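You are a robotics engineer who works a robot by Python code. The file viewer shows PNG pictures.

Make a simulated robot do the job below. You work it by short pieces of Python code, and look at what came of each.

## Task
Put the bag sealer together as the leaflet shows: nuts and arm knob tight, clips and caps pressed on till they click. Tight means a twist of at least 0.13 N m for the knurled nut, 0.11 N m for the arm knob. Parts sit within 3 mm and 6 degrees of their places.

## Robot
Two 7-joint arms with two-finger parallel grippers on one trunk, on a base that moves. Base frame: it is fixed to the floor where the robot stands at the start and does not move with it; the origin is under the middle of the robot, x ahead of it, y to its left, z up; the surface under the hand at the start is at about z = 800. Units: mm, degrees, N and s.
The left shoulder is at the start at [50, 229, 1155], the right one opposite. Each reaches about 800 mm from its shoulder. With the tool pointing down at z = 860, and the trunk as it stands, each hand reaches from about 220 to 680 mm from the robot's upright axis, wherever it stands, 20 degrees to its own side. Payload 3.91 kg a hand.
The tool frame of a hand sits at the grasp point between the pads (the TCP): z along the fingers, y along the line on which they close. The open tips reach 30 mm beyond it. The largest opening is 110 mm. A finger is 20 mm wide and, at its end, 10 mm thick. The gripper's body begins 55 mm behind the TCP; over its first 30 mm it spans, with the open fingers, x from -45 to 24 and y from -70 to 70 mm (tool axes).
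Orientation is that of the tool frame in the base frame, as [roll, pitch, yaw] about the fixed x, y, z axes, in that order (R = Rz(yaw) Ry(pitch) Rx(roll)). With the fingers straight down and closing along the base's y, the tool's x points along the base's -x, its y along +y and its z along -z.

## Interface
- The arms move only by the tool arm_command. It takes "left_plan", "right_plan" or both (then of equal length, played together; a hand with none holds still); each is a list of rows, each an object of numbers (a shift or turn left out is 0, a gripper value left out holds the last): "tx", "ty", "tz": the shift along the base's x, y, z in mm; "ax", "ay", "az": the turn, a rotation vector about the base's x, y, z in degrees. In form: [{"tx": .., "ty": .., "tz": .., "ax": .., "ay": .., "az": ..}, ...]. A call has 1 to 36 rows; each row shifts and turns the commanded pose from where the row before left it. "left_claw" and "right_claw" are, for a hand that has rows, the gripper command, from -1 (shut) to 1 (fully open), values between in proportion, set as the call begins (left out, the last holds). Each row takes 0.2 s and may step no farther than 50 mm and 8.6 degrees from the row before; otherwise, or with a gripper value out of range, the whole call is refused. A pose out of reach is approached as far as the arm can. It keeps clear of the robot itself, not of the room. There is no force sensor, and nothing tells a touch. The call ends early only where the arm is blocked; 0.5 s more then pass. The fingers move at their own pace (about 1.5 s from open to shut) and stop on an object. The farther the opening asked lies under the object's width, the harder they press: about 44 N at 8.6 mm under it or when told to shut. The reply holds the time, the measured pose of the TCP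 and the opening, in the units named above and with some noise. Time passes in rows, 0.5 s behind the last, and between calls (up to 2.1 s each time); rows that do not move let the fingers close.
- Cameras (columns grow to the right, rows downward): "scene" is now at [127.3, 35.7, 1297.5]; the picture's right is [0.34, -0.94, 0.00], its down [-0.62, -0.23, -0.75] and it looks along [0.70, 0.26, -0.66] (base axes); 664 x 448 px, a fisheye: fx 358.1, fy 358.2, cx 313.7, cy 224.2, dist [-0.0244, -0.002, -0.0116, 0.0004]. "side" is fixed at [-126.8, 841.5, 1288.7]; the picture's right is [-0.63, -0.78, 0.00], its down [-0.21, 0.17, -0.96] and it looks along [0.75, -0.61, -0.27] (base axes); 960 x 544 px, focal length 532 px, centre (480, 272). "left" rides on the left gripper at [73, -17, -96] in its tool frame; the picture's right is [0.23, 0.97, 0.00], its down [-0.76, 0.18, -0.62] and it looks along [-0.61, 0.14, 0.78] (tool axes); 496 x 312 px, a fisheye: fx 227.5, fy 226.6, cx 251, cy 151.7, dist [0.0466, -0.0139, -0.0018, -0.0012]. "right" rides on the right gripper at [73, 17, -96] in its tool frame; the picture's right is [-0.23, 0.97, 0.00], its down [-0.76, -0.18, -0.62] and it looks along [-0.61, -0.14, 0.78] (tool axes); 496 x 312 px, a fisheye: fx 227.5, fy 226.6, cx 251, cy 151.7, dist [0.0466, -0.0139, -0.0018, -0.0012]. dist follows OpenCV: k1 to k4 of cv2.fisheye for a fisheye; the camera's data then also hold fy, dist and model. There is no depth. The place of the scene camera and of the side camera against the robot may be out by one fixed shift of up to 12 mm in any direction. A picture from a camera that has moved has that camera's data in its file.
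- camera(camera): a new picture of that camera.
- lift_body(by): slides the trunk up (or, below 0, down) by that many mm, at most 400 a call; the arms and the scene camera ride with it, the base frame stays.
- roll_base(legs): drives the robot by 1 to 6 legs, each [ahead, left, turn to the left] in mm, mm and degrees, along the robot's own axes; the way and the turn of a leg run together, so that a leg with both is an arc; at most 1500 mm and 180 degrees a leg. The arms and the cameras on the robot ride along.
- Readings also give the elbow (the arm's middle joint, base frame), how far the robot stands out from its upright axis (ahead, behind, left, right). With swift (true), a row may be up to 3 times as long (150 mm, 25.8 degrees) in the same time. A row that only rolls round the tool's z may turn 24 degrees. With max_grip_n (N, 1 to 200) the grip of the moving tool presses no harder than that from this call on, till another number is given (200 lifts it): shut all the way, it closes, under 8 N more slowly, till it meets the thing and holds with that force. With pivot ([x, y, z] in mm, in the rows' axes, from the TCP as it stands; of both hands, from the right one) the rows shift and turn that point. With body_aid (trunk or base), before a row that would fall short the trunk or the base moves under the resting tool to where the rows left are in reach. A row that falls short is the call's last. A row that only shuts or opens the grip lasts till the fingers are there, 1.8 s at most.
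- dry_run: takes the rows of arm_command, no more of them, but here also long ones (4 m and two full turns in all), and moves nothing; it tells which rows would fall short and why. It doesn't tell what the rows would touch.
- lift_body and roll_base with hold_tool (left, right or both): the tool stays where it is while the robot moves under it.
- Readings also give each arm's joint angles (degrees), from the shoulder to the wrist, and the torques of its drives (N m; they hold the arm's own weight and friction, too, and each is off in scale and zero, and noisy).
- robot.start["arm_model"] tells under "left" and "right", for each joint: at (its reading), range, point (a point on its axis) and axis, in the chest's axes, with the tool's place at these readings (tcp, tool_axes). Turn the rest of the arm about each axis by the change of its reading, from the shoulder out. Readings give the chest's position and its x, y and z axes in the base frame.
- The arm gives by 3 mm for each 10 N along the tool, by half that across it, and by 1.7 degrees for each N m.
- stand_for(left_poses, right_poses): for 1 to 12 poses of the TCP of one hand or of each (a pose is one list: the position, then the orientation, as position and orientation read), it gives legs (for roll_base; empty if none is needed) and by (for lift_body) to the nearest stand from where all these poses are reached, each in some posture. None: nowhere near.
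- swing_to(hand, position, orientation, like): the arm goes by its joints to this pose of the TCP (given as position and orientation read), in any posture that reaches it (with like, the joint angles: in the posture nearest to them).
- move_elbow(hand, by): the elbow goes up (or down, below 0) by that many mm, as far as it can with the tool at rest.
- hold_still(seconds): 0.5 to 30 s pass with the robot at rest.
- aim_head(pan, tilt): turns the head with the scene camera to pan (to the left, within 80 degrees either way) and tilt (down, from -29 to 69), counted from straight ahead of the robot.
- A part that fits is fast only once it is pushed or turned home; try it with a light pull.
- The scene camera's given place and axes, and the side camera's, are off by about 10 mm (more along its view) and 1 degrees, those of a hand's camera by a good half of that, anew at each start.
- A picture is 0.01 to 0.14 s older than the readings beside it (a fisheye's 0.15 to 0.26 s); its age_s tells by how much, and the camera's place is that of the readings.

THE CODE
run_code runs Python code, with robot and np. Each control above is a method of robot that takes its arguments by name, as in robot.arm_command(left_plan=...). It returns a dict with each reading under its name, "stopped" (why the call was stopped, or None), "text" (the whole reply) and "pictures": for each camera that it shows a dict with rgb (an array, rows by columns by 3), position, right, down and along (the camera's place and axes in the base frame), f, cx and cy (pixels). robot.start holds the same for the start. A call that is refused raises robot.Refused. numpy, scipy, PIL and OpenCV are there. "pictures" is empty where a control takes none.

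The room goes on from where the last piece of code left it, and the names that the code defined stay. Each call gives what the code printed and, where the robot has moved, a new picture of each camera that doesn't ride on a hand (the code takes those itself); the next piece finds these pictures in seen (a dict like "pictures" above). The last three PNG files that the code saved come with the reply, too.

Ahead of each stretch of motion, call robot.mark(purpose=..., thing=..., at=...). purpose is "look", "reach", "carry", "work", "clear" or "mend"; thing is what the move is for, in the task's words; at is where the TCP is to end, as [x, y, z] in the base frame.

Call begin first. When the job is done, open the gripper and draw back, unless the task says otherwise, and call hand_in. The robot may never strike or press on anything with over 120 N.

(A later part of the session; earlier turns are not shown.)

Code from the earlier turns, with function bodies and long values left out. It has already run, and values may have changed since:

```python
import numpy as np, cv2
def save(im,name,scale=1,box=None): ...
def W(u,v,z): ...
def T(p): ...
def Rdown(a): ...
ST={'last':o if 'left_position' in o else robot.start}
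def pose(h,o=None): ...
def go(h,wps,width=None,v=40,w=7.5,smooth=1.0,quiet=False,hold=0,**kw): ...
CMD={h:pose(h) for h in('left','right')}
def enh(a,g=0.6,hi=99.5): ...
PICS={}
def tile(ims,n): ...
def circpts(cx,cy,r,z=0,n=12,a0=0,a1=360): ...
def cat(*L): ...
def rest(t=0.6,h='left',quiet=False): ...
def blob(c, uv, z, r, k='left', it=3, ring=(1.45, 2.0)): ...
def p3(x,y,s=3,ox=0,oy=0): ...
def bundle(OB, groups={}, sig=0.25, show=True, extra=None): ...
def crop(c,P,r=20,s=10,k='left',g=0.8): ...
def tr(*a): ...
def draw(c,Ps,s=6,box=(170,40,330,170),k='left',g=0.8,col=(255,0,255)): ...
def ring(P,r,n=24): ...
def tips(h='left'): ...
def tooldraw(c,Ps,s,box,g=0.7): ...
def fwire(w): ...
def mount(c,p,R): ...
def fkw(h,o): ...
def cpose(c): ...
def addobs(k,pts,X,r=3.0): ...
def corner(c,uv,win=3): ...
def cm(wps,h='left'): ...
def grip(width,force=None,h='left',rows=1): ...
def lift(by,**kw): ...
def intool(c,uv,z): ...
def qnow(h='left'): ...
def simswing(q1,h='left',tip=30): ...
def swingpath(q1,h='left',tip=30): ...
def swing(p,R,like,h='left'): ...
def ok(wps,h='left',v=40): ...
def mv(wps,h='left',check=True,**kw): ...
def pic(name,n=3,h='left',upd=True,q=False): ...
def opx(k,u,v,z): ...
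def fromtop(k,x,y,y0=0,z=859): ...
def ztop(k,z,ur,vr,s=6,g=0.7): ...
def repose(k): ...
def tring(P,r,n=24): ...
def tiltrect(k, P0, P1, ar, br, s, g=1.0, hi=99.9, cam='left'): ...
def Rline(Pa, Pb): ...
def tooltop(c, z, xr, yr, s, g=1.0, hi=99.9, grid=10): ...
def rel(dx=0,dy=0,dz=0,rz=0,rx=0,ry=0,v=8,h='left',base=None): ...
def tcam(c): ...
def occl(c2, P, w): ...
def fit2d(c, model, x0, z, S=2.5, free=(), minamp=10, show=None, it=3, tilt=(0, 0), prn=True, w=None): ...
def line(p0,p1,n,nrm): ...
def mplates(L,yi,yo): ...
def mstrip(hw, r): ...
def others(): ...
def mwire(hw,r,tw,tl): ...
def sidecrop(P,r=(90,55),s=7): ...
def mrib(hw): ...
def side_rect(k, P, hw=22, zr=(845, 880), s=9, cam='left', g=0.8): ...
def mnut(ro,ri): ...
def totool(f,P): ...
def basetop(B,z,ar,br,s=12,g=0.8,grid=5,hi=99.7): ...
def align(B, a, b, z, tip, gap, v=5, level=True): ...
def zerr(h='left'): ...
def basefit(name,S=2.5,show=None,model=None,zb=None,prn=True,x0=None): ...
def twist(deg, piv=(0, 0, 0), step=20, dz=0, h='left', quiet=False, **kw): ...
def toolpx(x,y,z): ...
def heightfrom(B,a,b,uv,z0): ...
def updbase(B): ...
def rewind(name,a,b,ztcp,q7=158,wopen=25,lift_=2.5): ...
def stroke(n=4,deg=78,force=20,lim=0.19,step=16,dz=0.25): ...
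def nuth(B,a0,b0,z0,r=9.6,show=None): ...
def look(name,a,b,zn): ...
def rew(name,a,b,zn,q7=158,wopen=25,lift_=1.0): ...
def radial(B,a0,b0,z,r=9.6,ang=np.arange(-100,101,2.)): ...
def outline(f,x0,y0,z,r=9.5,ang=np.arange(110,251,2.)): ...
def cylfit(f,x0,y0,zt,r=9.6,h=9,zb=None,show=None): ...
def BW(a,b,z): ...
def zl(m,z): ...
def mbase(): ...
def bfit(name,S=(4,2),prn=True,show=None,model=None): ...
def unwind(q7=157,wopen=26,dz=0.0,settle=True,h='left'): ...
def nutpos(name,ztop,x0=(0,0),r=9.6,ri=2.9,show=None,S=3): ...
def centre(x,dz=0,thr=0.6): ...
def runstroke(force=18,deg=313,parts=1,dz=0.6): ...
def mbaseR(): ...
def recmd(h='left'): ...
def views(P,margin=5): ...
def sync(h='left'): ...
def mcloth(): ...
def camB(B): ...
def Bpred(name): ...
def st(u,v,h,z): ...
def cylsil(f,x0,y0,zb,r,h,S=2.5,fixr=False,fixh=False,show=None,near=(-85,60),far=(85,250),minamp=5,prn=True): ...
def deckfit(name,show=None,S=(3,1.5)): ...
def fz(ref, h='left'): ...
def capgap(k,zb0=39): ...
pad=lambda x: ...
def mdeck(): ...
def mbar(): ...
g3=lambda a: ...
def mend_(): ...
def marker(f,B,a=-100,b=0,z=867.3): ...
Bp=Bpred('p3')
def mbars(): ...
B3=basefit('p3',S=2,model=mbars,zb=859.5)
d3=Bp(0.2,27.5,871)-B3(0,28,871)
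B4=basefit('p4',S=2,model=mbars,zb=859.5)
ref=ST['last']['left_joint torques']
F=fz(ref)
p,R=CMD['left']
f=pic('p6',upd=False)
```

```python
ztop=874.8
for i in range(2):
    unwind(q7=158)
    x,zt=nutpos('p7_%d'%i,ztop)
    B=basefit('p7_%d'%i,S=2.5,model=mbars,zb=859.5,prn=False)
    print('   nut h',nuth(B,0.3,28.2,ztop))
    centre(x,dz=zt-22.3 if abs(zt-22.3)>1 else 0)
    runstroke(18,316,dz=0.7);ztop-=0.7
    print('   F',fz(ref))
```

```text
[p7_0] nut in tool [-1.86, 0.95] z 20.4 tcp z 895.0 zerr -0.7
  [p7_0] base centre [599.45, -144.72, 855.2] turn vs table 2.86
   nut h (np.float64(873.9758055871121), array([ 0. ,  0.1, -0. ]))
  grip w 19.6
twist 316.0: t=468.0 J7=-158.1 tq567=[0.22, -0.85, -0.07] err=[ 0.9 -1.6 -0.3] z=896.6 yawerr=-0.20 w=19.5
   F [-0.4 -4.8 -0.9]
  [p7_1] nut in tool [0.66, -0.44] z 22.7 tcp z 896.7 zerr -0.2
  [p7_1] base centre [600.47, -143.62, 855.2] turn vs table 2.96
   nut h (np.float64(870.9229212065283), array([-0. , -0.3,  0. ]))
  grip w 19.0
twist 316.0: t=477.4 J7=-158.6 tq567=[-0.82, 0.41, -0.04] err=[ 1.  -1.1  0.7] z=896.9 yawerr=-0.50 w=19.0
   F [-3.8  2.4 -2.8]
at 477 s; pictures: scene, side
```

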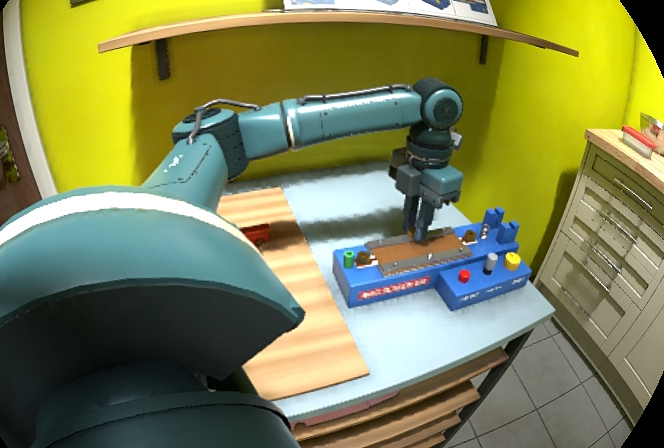

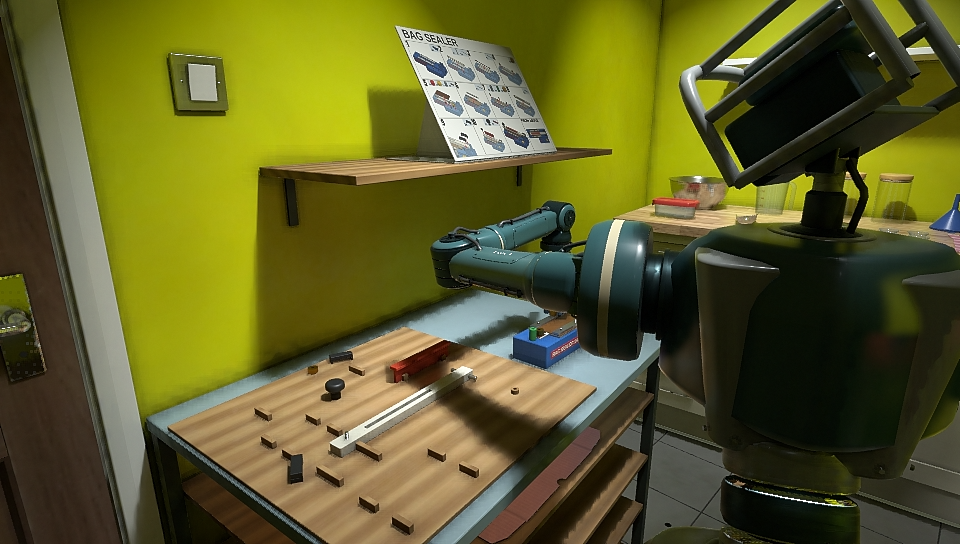

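```python
unwind(q7=158)
x,zt=nutpos('p7_2',873.4)
B=basefit('p7_2',S=2.5,model=mbars,zb=859.5)
print('   nut h',nuth(B,0.3,28.2,873.4))
save(tile([cv2.resize(enh(PICS[k]['rgb'][60:170,190:300],0.6),None,fx=4,fy=4,interpolation=cv2.INTER_CUBIC) for k in('p7_0','p7_1','p7_2')],3),'a.png')
save(tile([basetop(basefit(k,S=2.5,model=mbars,zb=859.5,prn=False),859.5,(-70,90),(-45,45),3.5) for k in('p7_0','p7_1','p7_2')],2),'b.png')
```

```text
[p7_2] nut in tool [0.06, 1.01] z 23.8 tcp z 896.9 zerr 0.7
fit [13.93, 25.16, 151.03] +- [0.08, 0.05, 0.04] n 86 med px 0.18
  [p7_2] base centre [599.62, -145.54, 855.2] turn vs table 2.92
   nut h (np.float64(873.6163686596728), array([0.1, 0.3, 0. ]))
  [p7_0] base centre [599.45, -144.72, 855.2] turn vs table 2.86
  [p7_1] base centre [600.47, -143.62, 855.2] turn vs table 2.96
  [p7_2] base centre [599.62, -145.54, 855.2] turn vs table 2.92
at 482 s; pictures: scene, side, a.png, b.png
```

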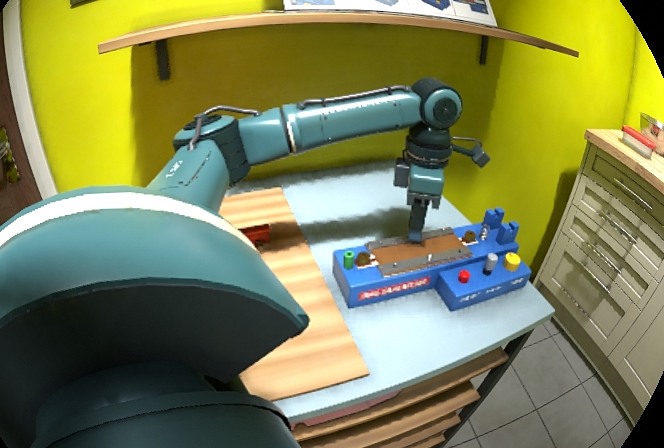

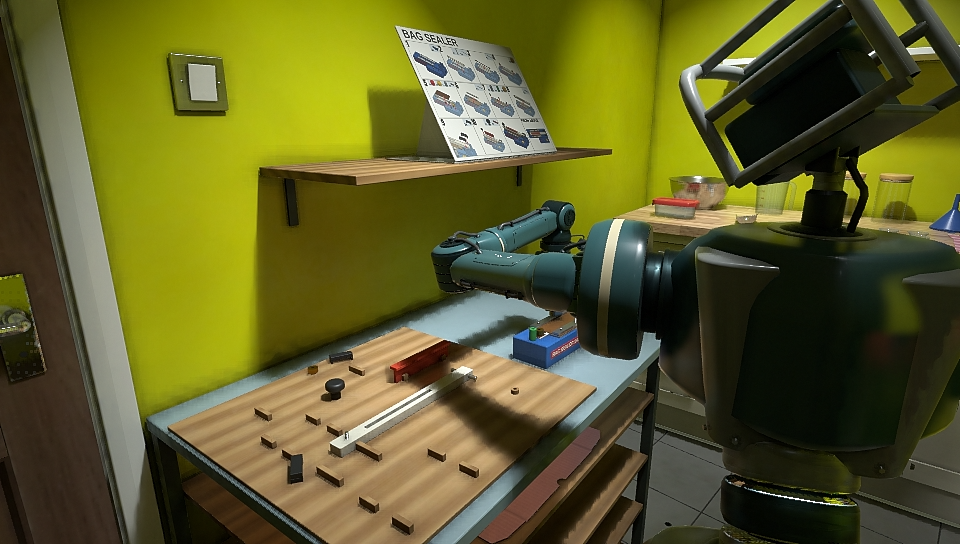

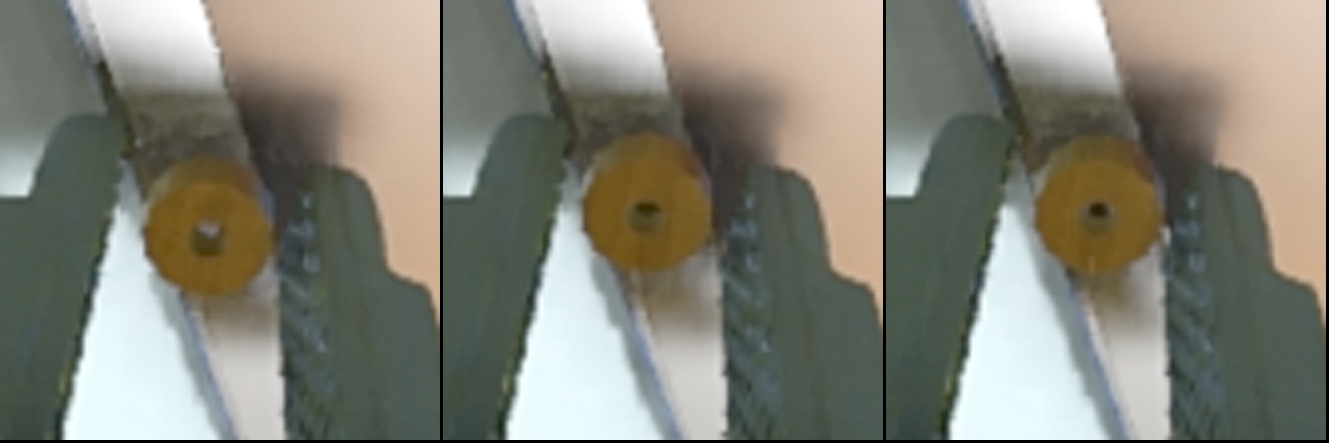

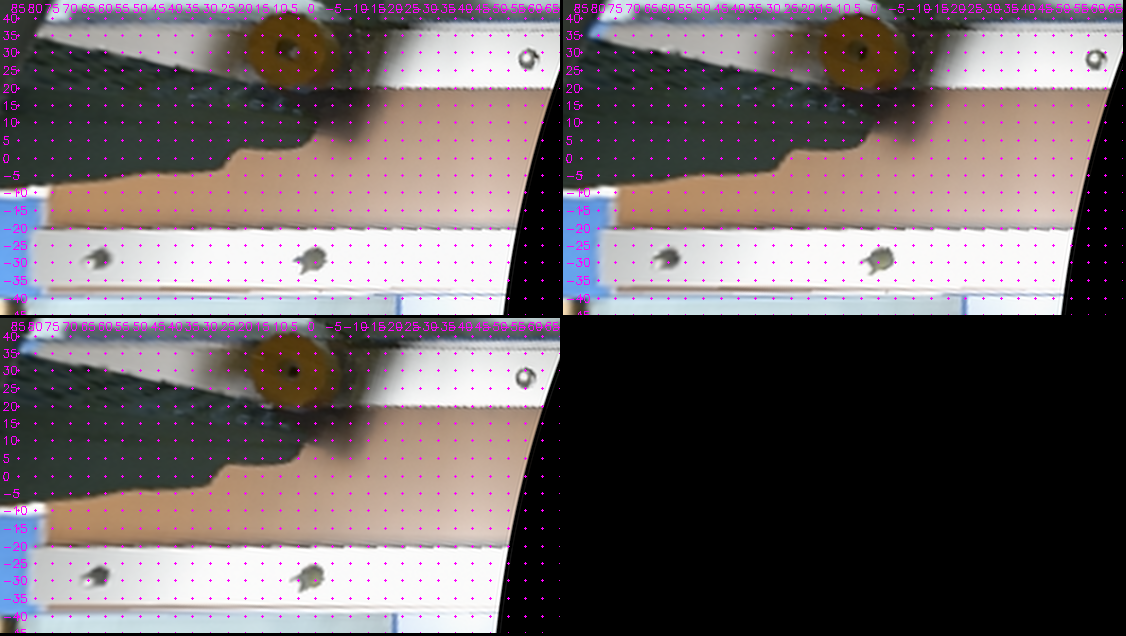

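```python
centre(x,dz=1.3)
runstroke(22,316,parts=2,dz=0.7);print('   F',fz(ref))
```

```text
grip w 19.1
twist 158.0: t=485.3 J7=0.7 tq567=[0.72, -0.06, -0.04] err=[ 2.  -0.4  1.9] z=896.4 yawerr=-0.00 w=19.1
twist 158.0: t=487.6 J7=-157.6 tq567=[-0.12, 0.02, 0.07] err=[ 1.8 -1.6  1.2] z=895.4 yawerr=-0.40 w=19.1
   F [-0.8  0.3 -2.1]
at 488 s; pictures: scene, side
```

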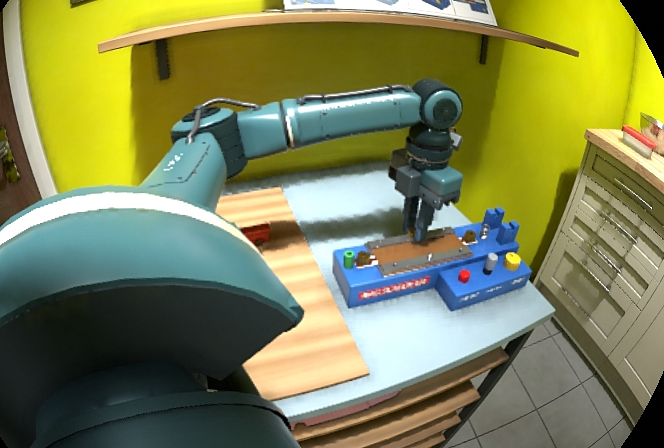

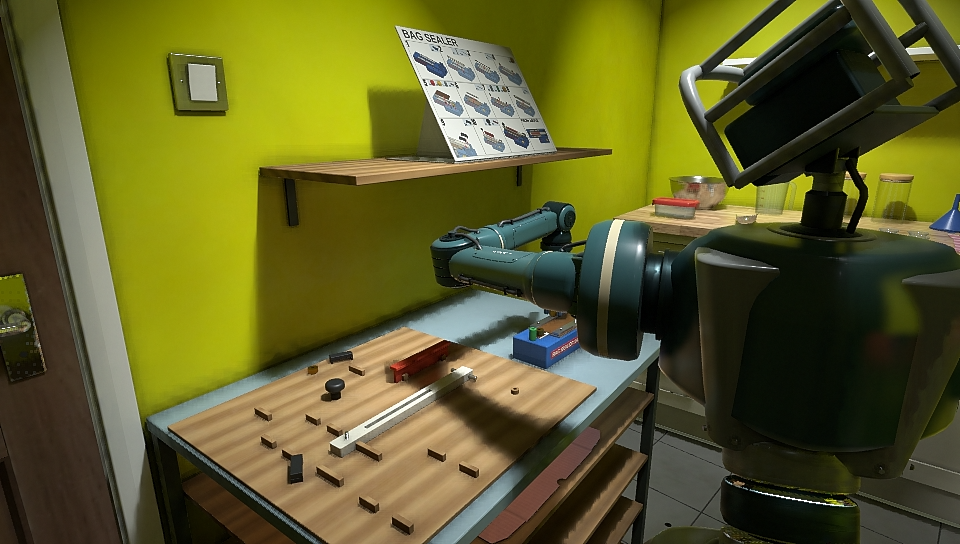

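```python
unwind(q7=158)
x,zt=nutpos('p7_3',872.6)
centre(x,dz=zt-22.3 if abs(zt-22.3)>1 else 0)
go('left',[],width=0,hold=1,max_grip_n=28,quiet=True);w0=ST['last']['left_width'];print('grip',w0)
tot=0
for d in (138,46,46,46,40):
    tq=twist(d,step=23,dz=0.002*d);tot+=d
    if tq<-0.17 or abs(ST['last']['left_width']-w0)>0.3: break
print(tot)
```

```text
[p7_3] nut in tool [0.78, -0.3] z 23.8 tcp z 896.4 zerr 2.2
grip 19.0
twist 138: t=495.5 J7=19.9 tq567=[0.21, 0.58, -0.07] err=[2.6 0.9 1.7] z=894.1 yawerr=-0.10 w=18.6
138
at 495 s; pictures: scene, side
```

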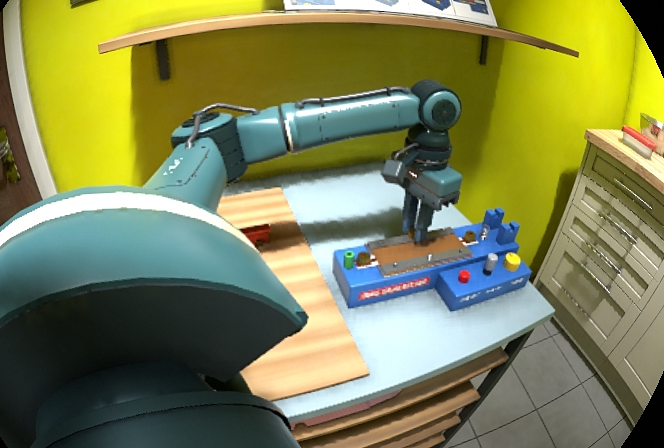

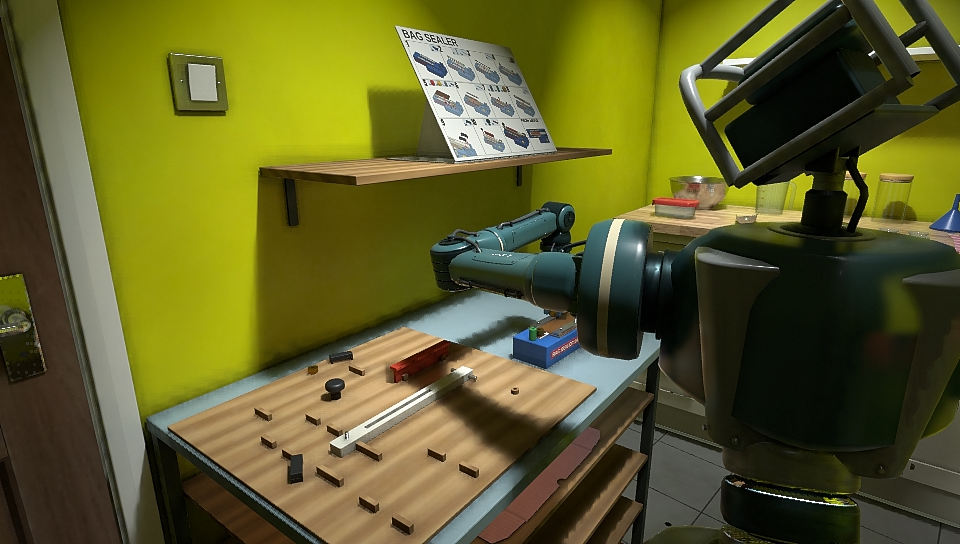

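```python
w0=ST['last']['left_width']
for d in (46,46,46,40):
    tq=twist(d,step=23,dz=0.002*d);tot+=d
    if tq<-0.17 or abs(ST['last']['left_width']-w0)>0.3: break
print(tot)
```

```text
twist 46: t=496.3 J7=-25.7 tq567=[0.79, -0.12, -0.11] err=[ 1.2 -1.1  2.6] z=894.9 yawerr=-0.10 w=18.5
twist 46: t=497.2 J7=-71.3 tq567=[0.05, -0.15, -0.35] err=[0.2 0.5 1.9] z=894.1 yawerr=0.40 w=18.2
230
at 497 s; pictures: scene, side
```

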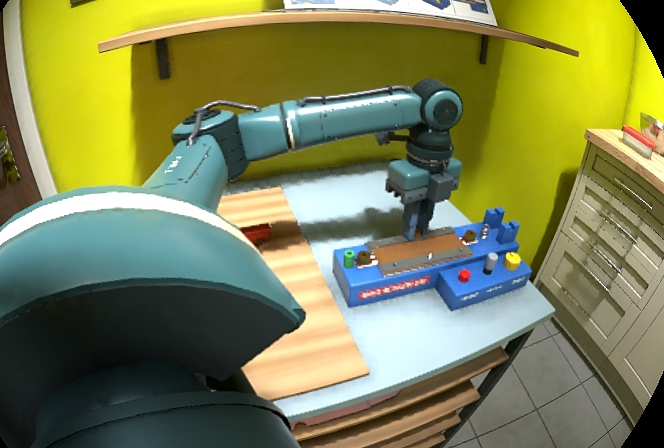

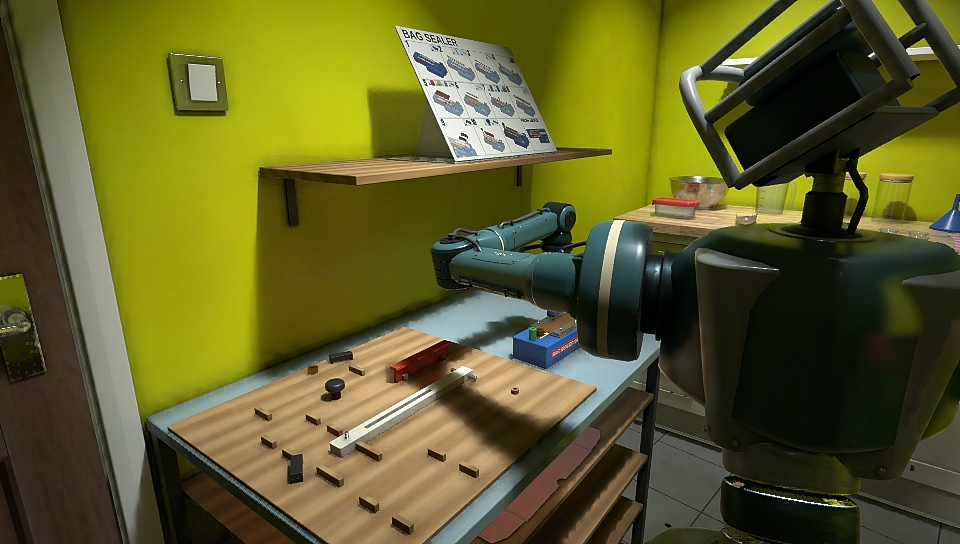

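```python
robot.mark(purpose='clear',thing='knurled nut',at=[float(x) for x in W(627,-146,910)])
go('left',[],width=29,hold=2,quiet=True)
f0=pic('p8',upd=False,q=True)
sync();p0=T(pose('left')[0])
robot.mark(purpose='reach',thing='knurled nut',at=[float(x) for x in W(915,289,842.3)])
wp=[(W(p0[0],p0[1],909),None,15),(W(690,-65,903),Rdown(35),40),(W(820,150,895),Rdown(90),45),(W(905,275,873),Rdown(122),40),(W(914.5,288.5,862),Rdown(125),20),(W(914.5,288.5,843),Rdown(125),12)]
mv(wp,hold=3,width=33,w=8.3)
x,zt=nutpos('q1',820.3,S=5)
f=PICS['q1']
save(tile([enh(f0['rgb'],0.7),enh(f['rgb'],0.7)],1),'a.png',scale=2)
save(tooltop(f,zt,(-25,25),(-20,20),12,g=0.7,grid=5),'b.png')
```

```text
t=502.5 uvz=[914.  288.9 843. ] err=[-0.2 -0.4  0.2] rerr=[-0.31, 0.27, -0.3] yaw=124.70 w=33.2 q=[73.1, 107.6, -93.3, 52.9, 106.4, -78.0, -37.3] elb=[ 625.6  363.8 1091.1] tq=[-0.12, 6.97, 3.96, -1.63, 0.03, -0.02, -0.03] stop=None
  [q1] nut in tool [0.8, 0.49] z 22.6 tcp z 843.0 zerr 0.2
at 503 s; pictures: scene, side, a.png, b.png
```

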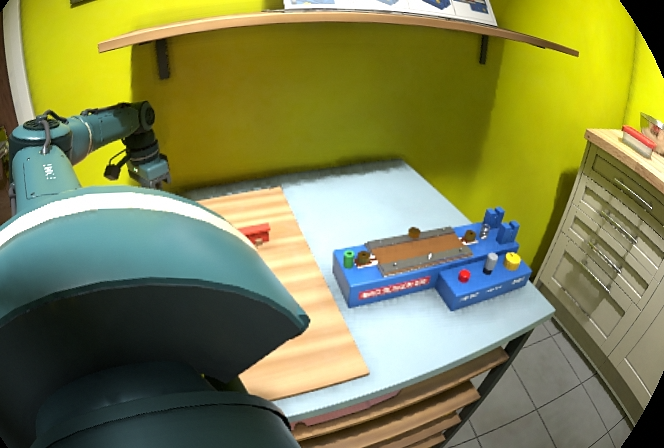

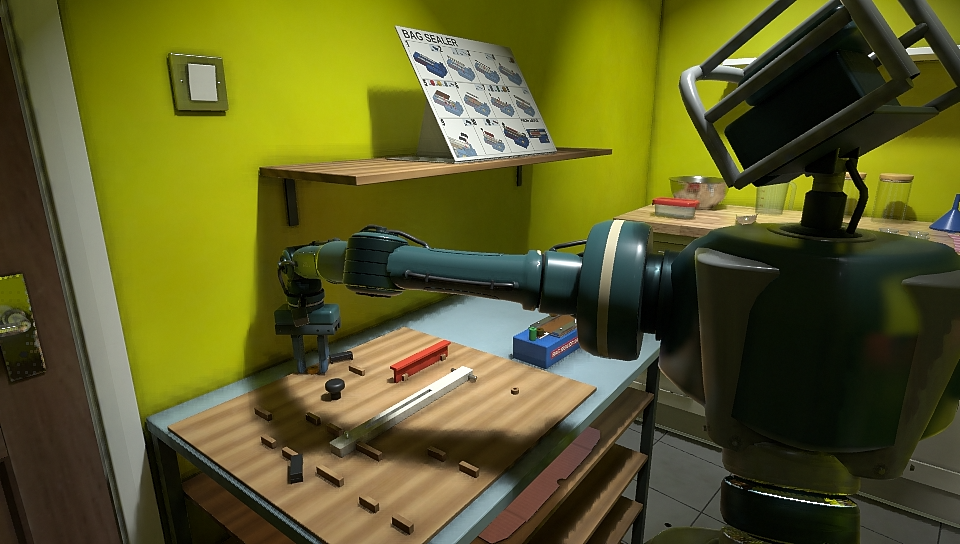

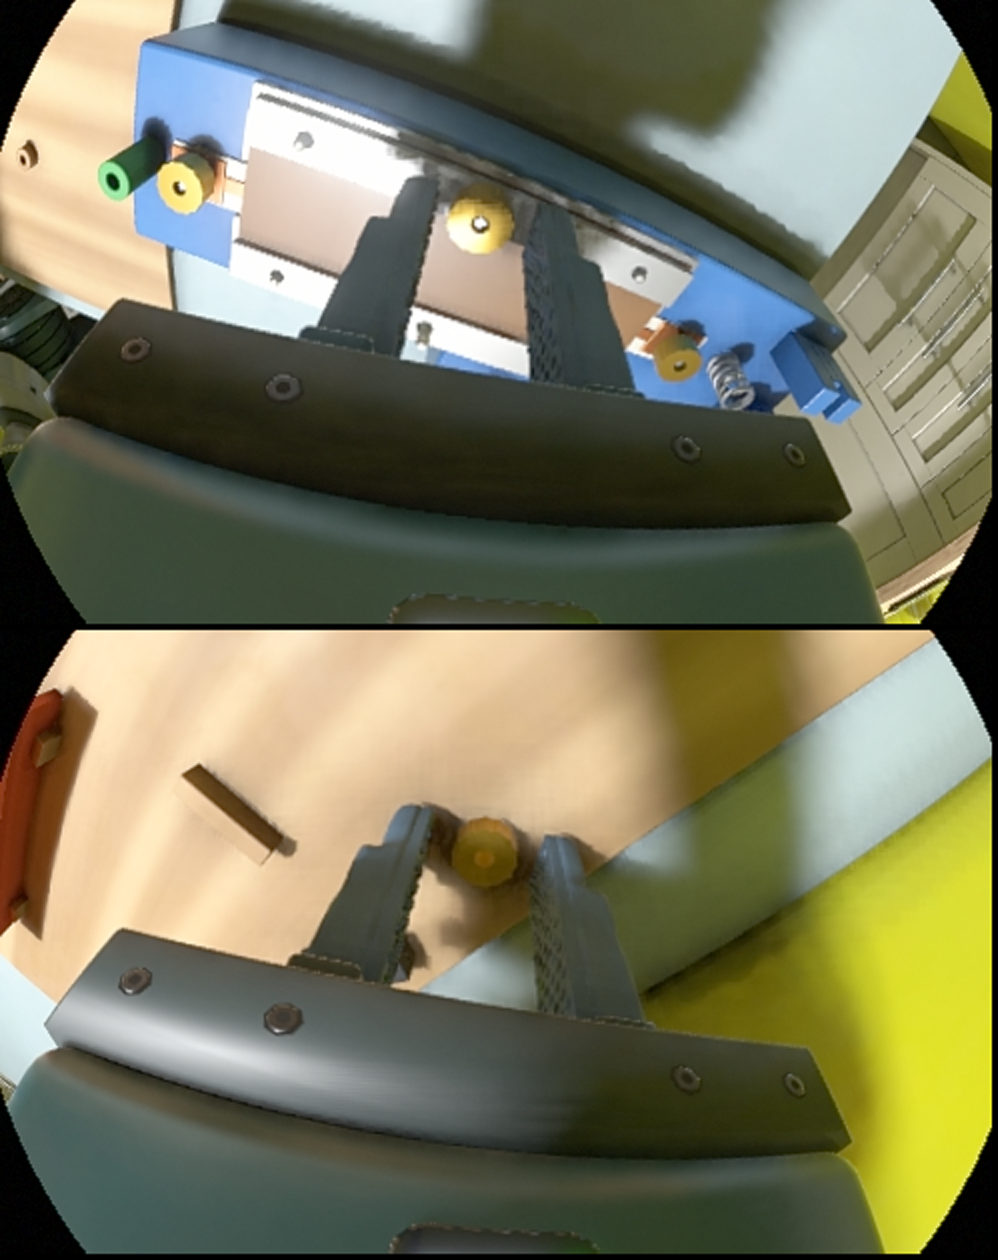

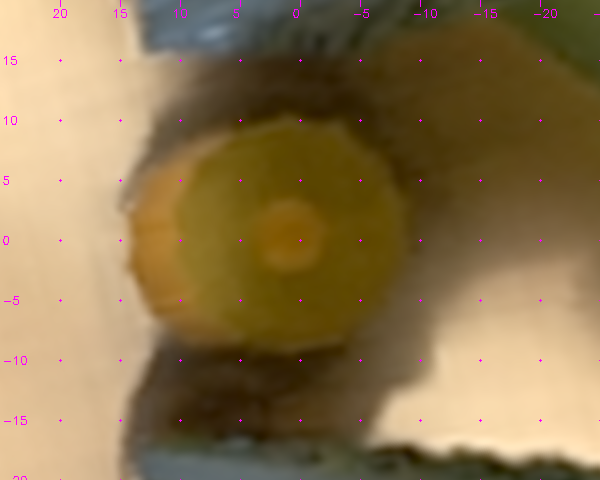

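```python
centre(x,dz=0.4)
go('left',[],width=0,hold=1,max_grip_n=18)
xn,zn=nutpos('q2',820.3)
sync()
sF=T(BW(0.2,-28.3,0));print(sF)
robot.mark(purpose='carry',thing='knurled nut',at=[float(x) for x in BW(0.2,-28.3,897)])
p0=T(pose('left')[0])
wp=[(W(p0[0],p0[1],862),None,15),(W(885,250,892),Rdown(135),35),(W(700,-45,903),Rdown(196),45),(W(625,-115,927),Rdown(218),35),(W(sF[0]+1.5,sF[1]+1,927),Rdown(229),20)]
mv(wp,hold=3,w=8.3)
f=pic('q3',n=5);Bp=Bpred('q3')
B3=basefit('q3',S=2.5,model=mbars,zb=859.5)
save(enh(f['rgb'],0.7),'a.png',scale=2)
save(tile([basetop(B3,859.5,(-8,12),(-36,-20),28,grid=2,hi=95),basetop(B3,871,(-12,8),(-36,-20),28,grid=2,hi=95),basetop(B3,859.5,(-70,90),(-45,45),3.5)],2),'b.png');print(camB(B3))
```

```text
t=504.4 uvz=[914.5 289.9 841.9] err=[ 0.4 -0.3 -0.5] rerr=[-0.31, 0.27, -0.3] yaw=124.70 w=18.1 q=[73.2, 107.5, -93.6, 52.6, 106.6, -77.9, -37.5] elb=[ 630.3  363.9 1089.2] tq=[-0.18, 6.23, 4.19, -1.45, 0.01, -0.02, -0.01] stop=None
  [q2] nut in tool [0.07, -0.19] z 21.3 tcp z 841.9 zerr -0.5
[ 571.  -143.8    0. ]
t=508.7 uvz=[ 570.9 -139.6  925.4] err=[-1.4  2.4 -1.4] rerr=[-0.06, -0.22, -0.2] yaw=-131.20 w=18.0 q=[77.7, 63.6, -65.4, 101.9, 87.1, -104.4, 160.1] elb=[ 658.1  137.9 1043.8] tq=[10.88, 1.75, 5.41, 0.48, 0.02, 0.05, -0.07] stop=None
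[q3] uvz=[571.48, -140.28, 925.71] yaw=-131.16 lean(u,v)=[0.33, 0.02] off=[-0.8  1.7 -1.1] cam-read=[ 0.9 -0.3  0.4]
fit [-14.63, -24.73, 141.94] +- [0.07, 0.08, 0.09] n 60 med px 0.17
  [q3] base centre [600.11, -145.52, 855.2] turn vs table 3.1
[ -55.1  -62.1 1021.2]
at 509 s; pictures: scene, side, a.png, b.png
```

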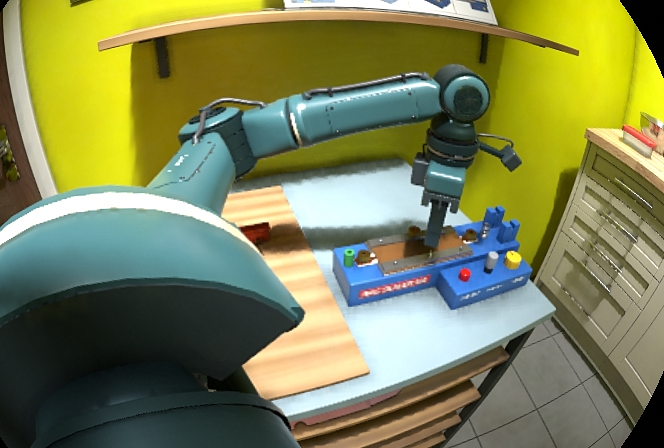

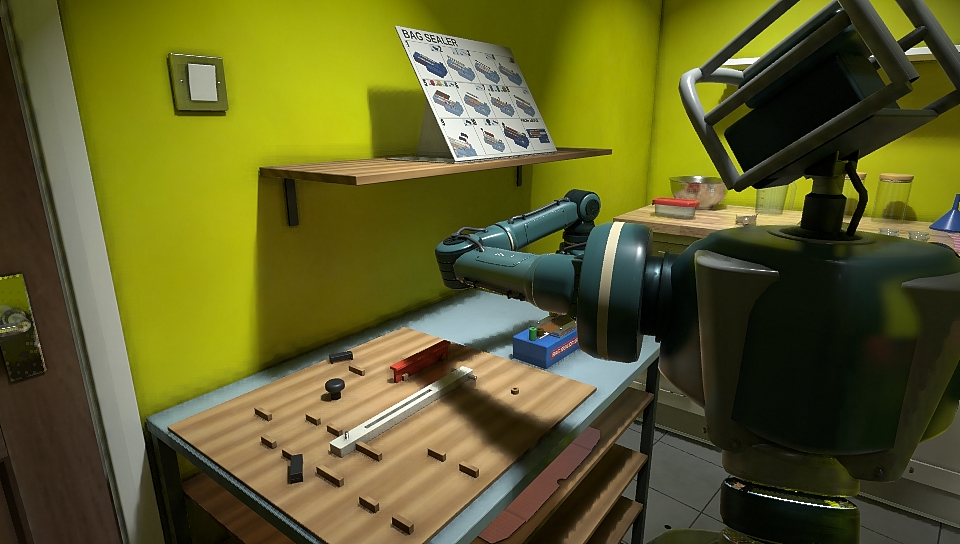

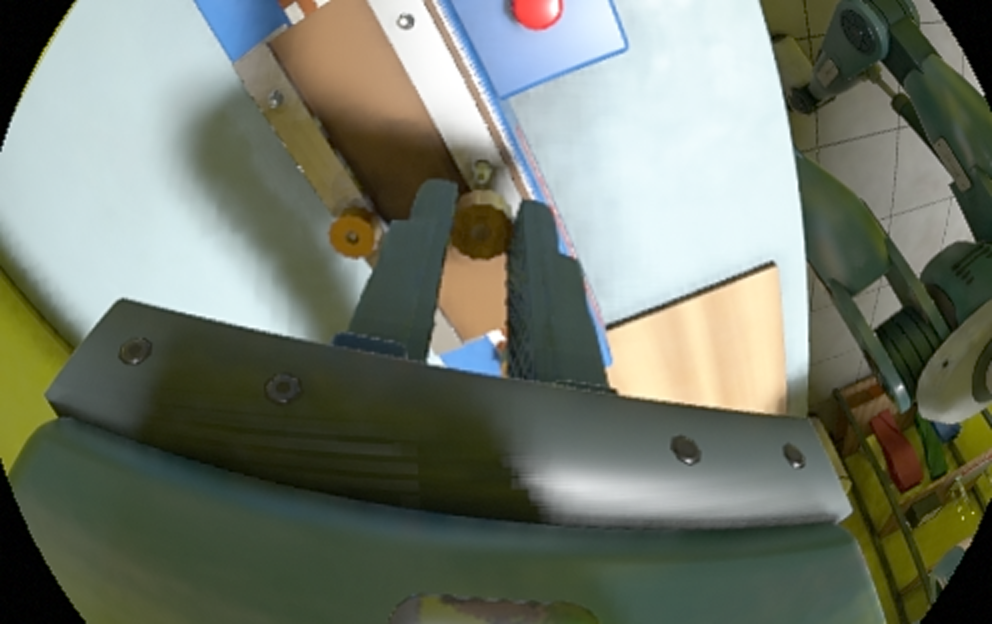

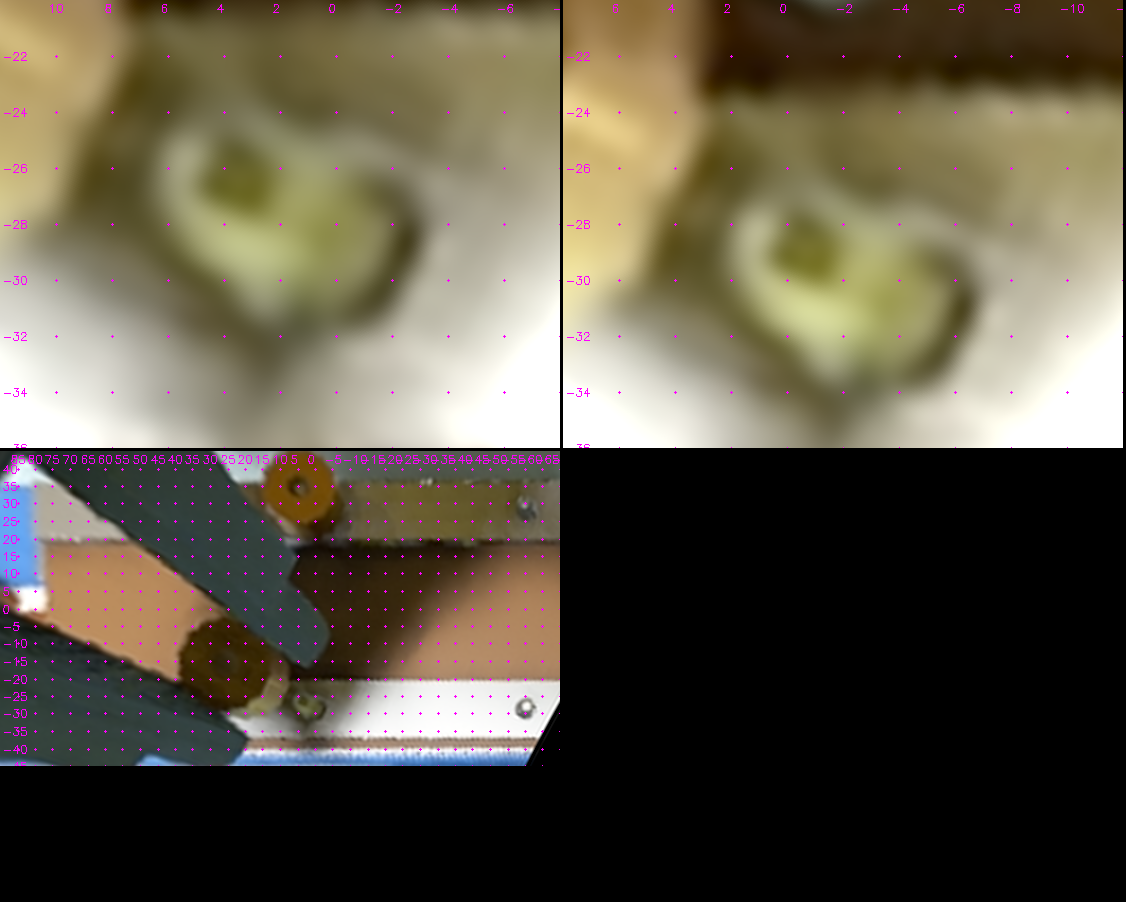

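```python
t=B3(-0.3,-28.7,870.3)
xn=fit2d(f,lambda:cat(circpts(0,0,9.6,n=36,a0=70,a1=290),circpts(0,0,2.9,n=12)),[xn[0],xn[1],0],zn,S=2,minamp=3)[:2];print(t,xn)
go('left',[rel(t[0]-xn[0],t[1]-xn[1],t[2]-(zn+12)-4,v=10)],hold=3)
f=pic('q4');B4=basefit('q4',S=2,model=mbars,zb=859.5);t=B4(-0.3,-28.7,870.3);print(t)
save(tile([basetop(B3,859.5,(-70,90),(-45,45),6),basetop(B4,859.5,(-70,90),(-45,45),6)],1),'b.png')
```

```text
fit [0.24, -0.26, -0.0] +- [0.04, 0.06, 5.0] n 28 med px 0.09
[ 3.3 -2.4 55.4] [ 0.2 -0.3]
t=510.0 uvz=[ 571.9 -144.2  907.8] err=[ 0.1  1.4 -0.9] rerr=[-0.06, -0.22, -0.3] yaw=-131.30 w=18.0 q=[75.8, 63.2, -66.2, 101.2, 85.5, -102.2, 159.6] elb=[ 656.2  138.2 1037.9] tq=[11.37, 3.21, 5.42, 0.72, 0.02, -0.05, 0.01] stop=None
[q4] uvz=[572.28, -144.91, 907.94] yaw=-131.22 lean(u,v)=[0.3, 0.08] off=[ 0.4  0.7 -0.8] cam-read=[ 0.4 -0.4  0.1]
fit [-18.08, -21.31, 141.9] +- [0.06, 0.11, 0.11] n 51 med px 0.16
  [q4] base centre [600.48, -145.29, 855.2] turn vs table 3.12
[-0.2  1.1 37.6]
at 510 s; pictures: scene, side, b.png
```

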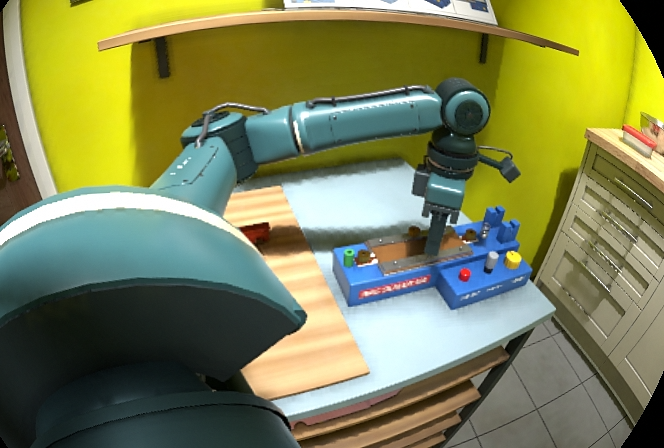

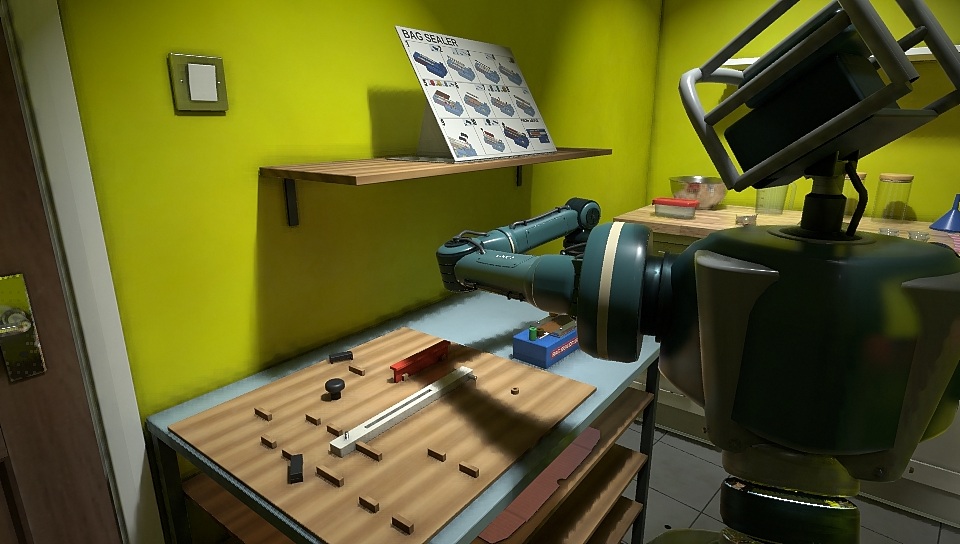

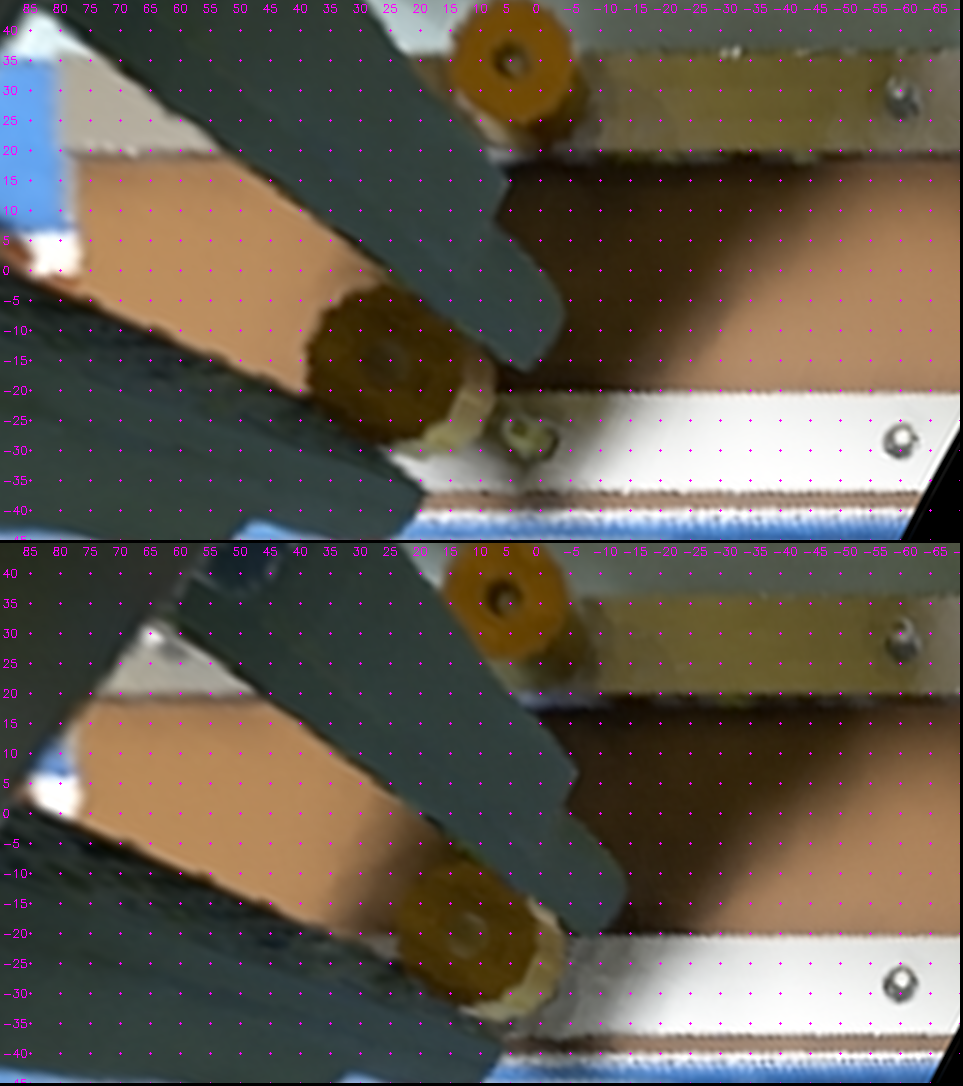

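```python
ref=ST['last']['left_joint torques']
go('left',[rel(-0.45,1.25,1.5),rel(-0.45,1.25,8.5,v=6)],hold=2)
F=fz(ref);print(F,zerr())
if F[2]<2 and zerr()<1.0:
    go('left',[rel(0,0,5,v=6)],hold=2);print(fz(ref),zerr())
```

```text
t=510.9 uvz=[ 571.1 -143.6  899.8] err=[-0.1  0.9 -0.4] rerr=[0.02, -0.28, -0.2] yaw=-131.20 w=18.0 q=[74.7, 63.4, -66.5, 101.5, 85.0, -101.1, 159.6] elb=[ 659.6  136.6 1034. ] tq=[11.14, 2.19, 5.39, 0.53, 0.01, 0.1, 0.0] stop=None
[0.3 1.1 0.9] -0.42861481618137987
t=511.6 uvz=[ 570.  -143.2  897.4] err=[-1.2  1.3  2.2] rerr=[-0.05, -0.36, -0.2] yaw=-131.20 w=18.0 q=[74.4, 63.4, -66.5, 101.7, 84.7, -100.8, 159.8] elb=[ 658.   139.6 1031.8] tq=[9.14, 1.36, 4.32, 0.91, 0.35, 0.28, 0.0] stop=None
[2.3 1.3 4.9] 2.171385183818643
at 512 s; pictures: scene, side
```

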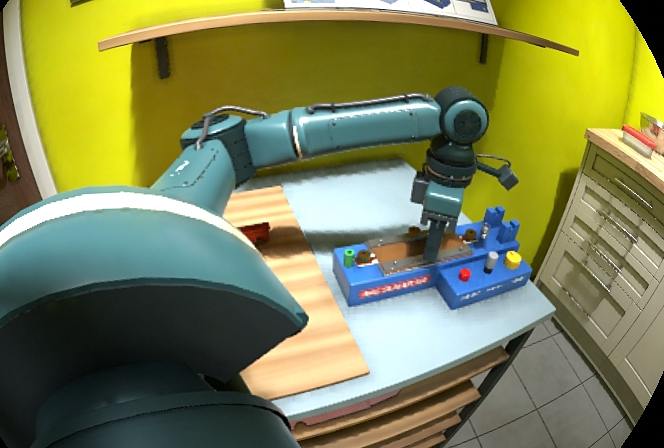

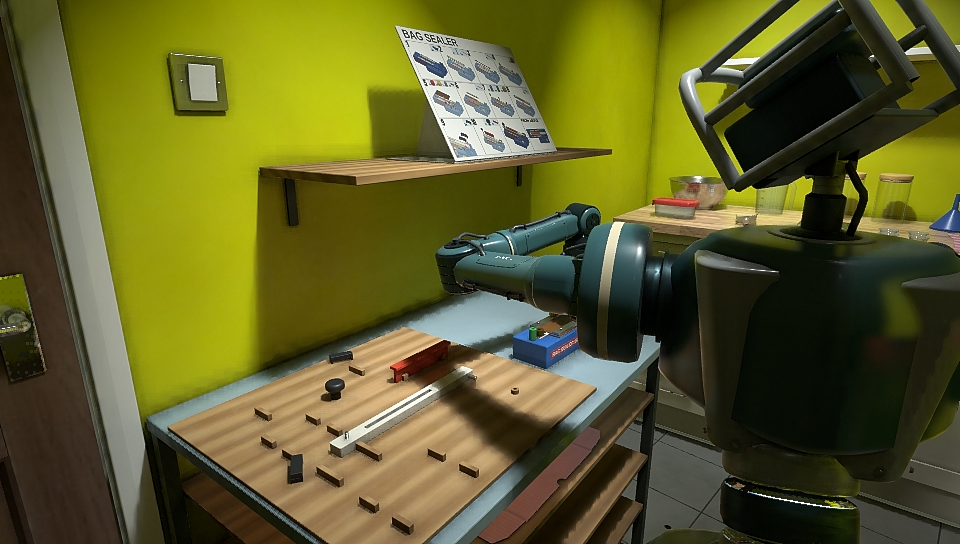

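```python
robot.mark(purpose='work',thing='knurled nut',at=[float(x) for x in W(571,-143.5,893.5)])
twist(318,piv=(0.2,-0.25,0),step=23,dz=0.4);print(fz(ref))
ztop=874.9
for i in range(3):
    unwind(q7=158)
    x,zt=nutpos('q7_%d'%i,ztop)
    centre(x,dz=zt-22.0 if abs(zt-22.0)>1 else 0)
    tq=runstroke(18 if i<2 else 22,316,dz=0.7);ztop-=0.7
    print('   F',fz(ref))
    if tq<-0.17: break
save(tile([cv2.resize(enh(PICS[k]['rgb'][60:170,190:300],0.6),None,fx=4,fy=4,interpolation=cv2.INTER_CUBIC) for k in('q7_0','q7_1','q7_2')],3),'a.png')
```

```text
twist 318: t=514.8 J7=-157.9 tq567=[0.61, 0.27, -0.08] err=[-0.8  1.1  1.7] z=896.5 yawerr=0.10 w=18.0
[3.8 0.6 4.9]
  [q7_0] nut in tool [-0.16, 0.07] z 20.6 tcp z 895.3 zerr 0.5
  grip w 17.7
twist 316.0: t=524.3 J7=-158.4 tq567=[-0.1, 0.44, 0.06] err=[-0.7  2.2  0.8] z=896.4 yawerr=-0.30 w=17.7
   F [ 0.3  3.2 -3.2]
  [q7_1] nut in tool [-0.35, -0.34] z 22.4 tcp z 896.9 zerr 1.3
  grip w 18.0
twist 316.0: t=533.4 J7=-157.9 tq567=[0.46, 0.62, -0.09] err=[-0.8  1.8  1.3] z=896.2 yawerr=-0.30 w=18.0
   F [ 3.7  3.1 -1.4]
  [q7_2] nut in tool [0.63, -0.68] z 22.6 tcp z 896.1 zerr 1.2
  grip w 17.9
twist 316.0: t=542.0 J7=-158.0 tq567=[-0.27, 1.52, -0.09] err=[-0.2  1.   1.8] z=896.0 yawerr=-0.00 w=17.8
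   F [1.8 7.8 2.1]
at 542 s; pictures: scene, side, a.png
```

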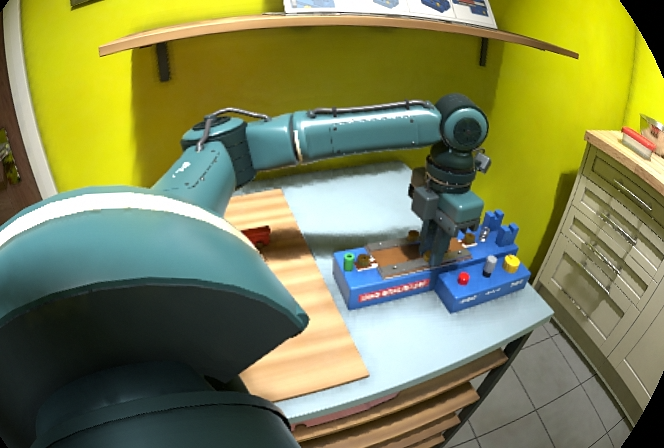

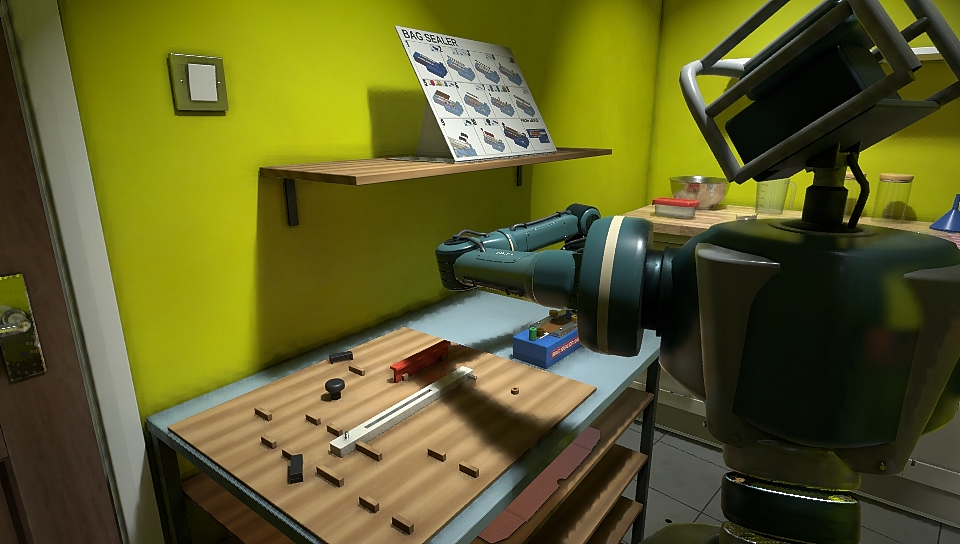

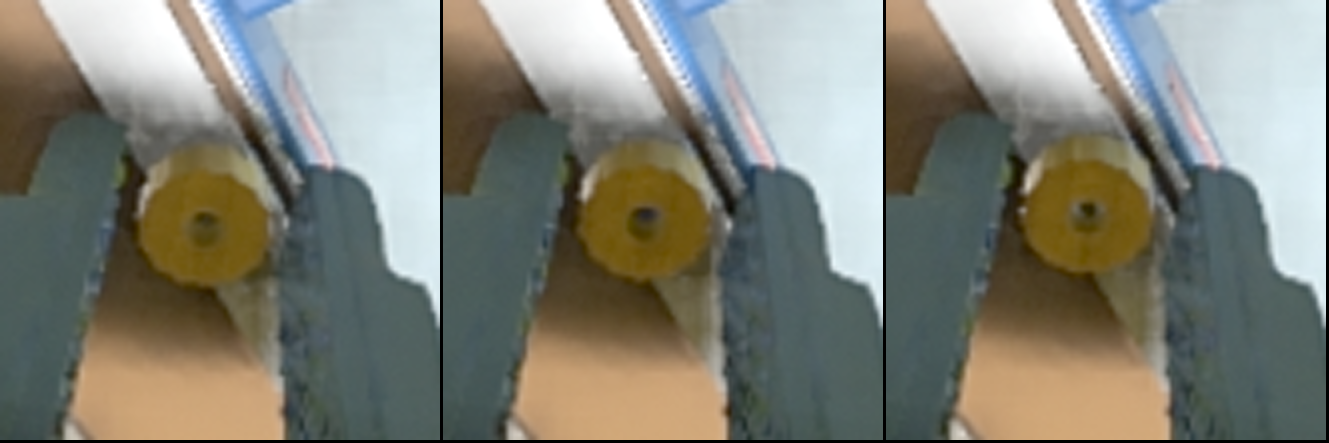

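```python
unwind(q7=158)
x,zt=nutpos('q7_3',872.6)
centre(x,dz=zt-22.0 if abs(zt-22.0)>1 else 0)
go('left',[],width=0,hold=1,max_grip_n=28,quiet=True);w0=ST['last']['left_width'];print('grip',w0)
tot=0
for d in (161,46,35,35,35):
    tq=twist(d,step=23,dz=0.002*d);tot+=d
    if tq<-0.19 or ST['last']['left_width']-w0>0.4: break
print(tot)
```

```text
[q7_3] nut in tool [-1.52, 0.06] z 24.7 tcp z 897.2 zerr 3.0
grip 18.0
twist 161: t=549.6 J7=-3.3 tq567=[-0.01, -0.19, -0.11] err=[-0.6  0.7  3. ] z=894.2 yawerr=-0.00 w=17.8
twist 46: t=550.5 J7=-49.6 tq567=[-0.55, -0.77, -0.3] err=[-0.5  1.7  3.7] z=894.8 yawerr=-0.00 w=17.5
207
at 550 s; pictures: scene, side
```

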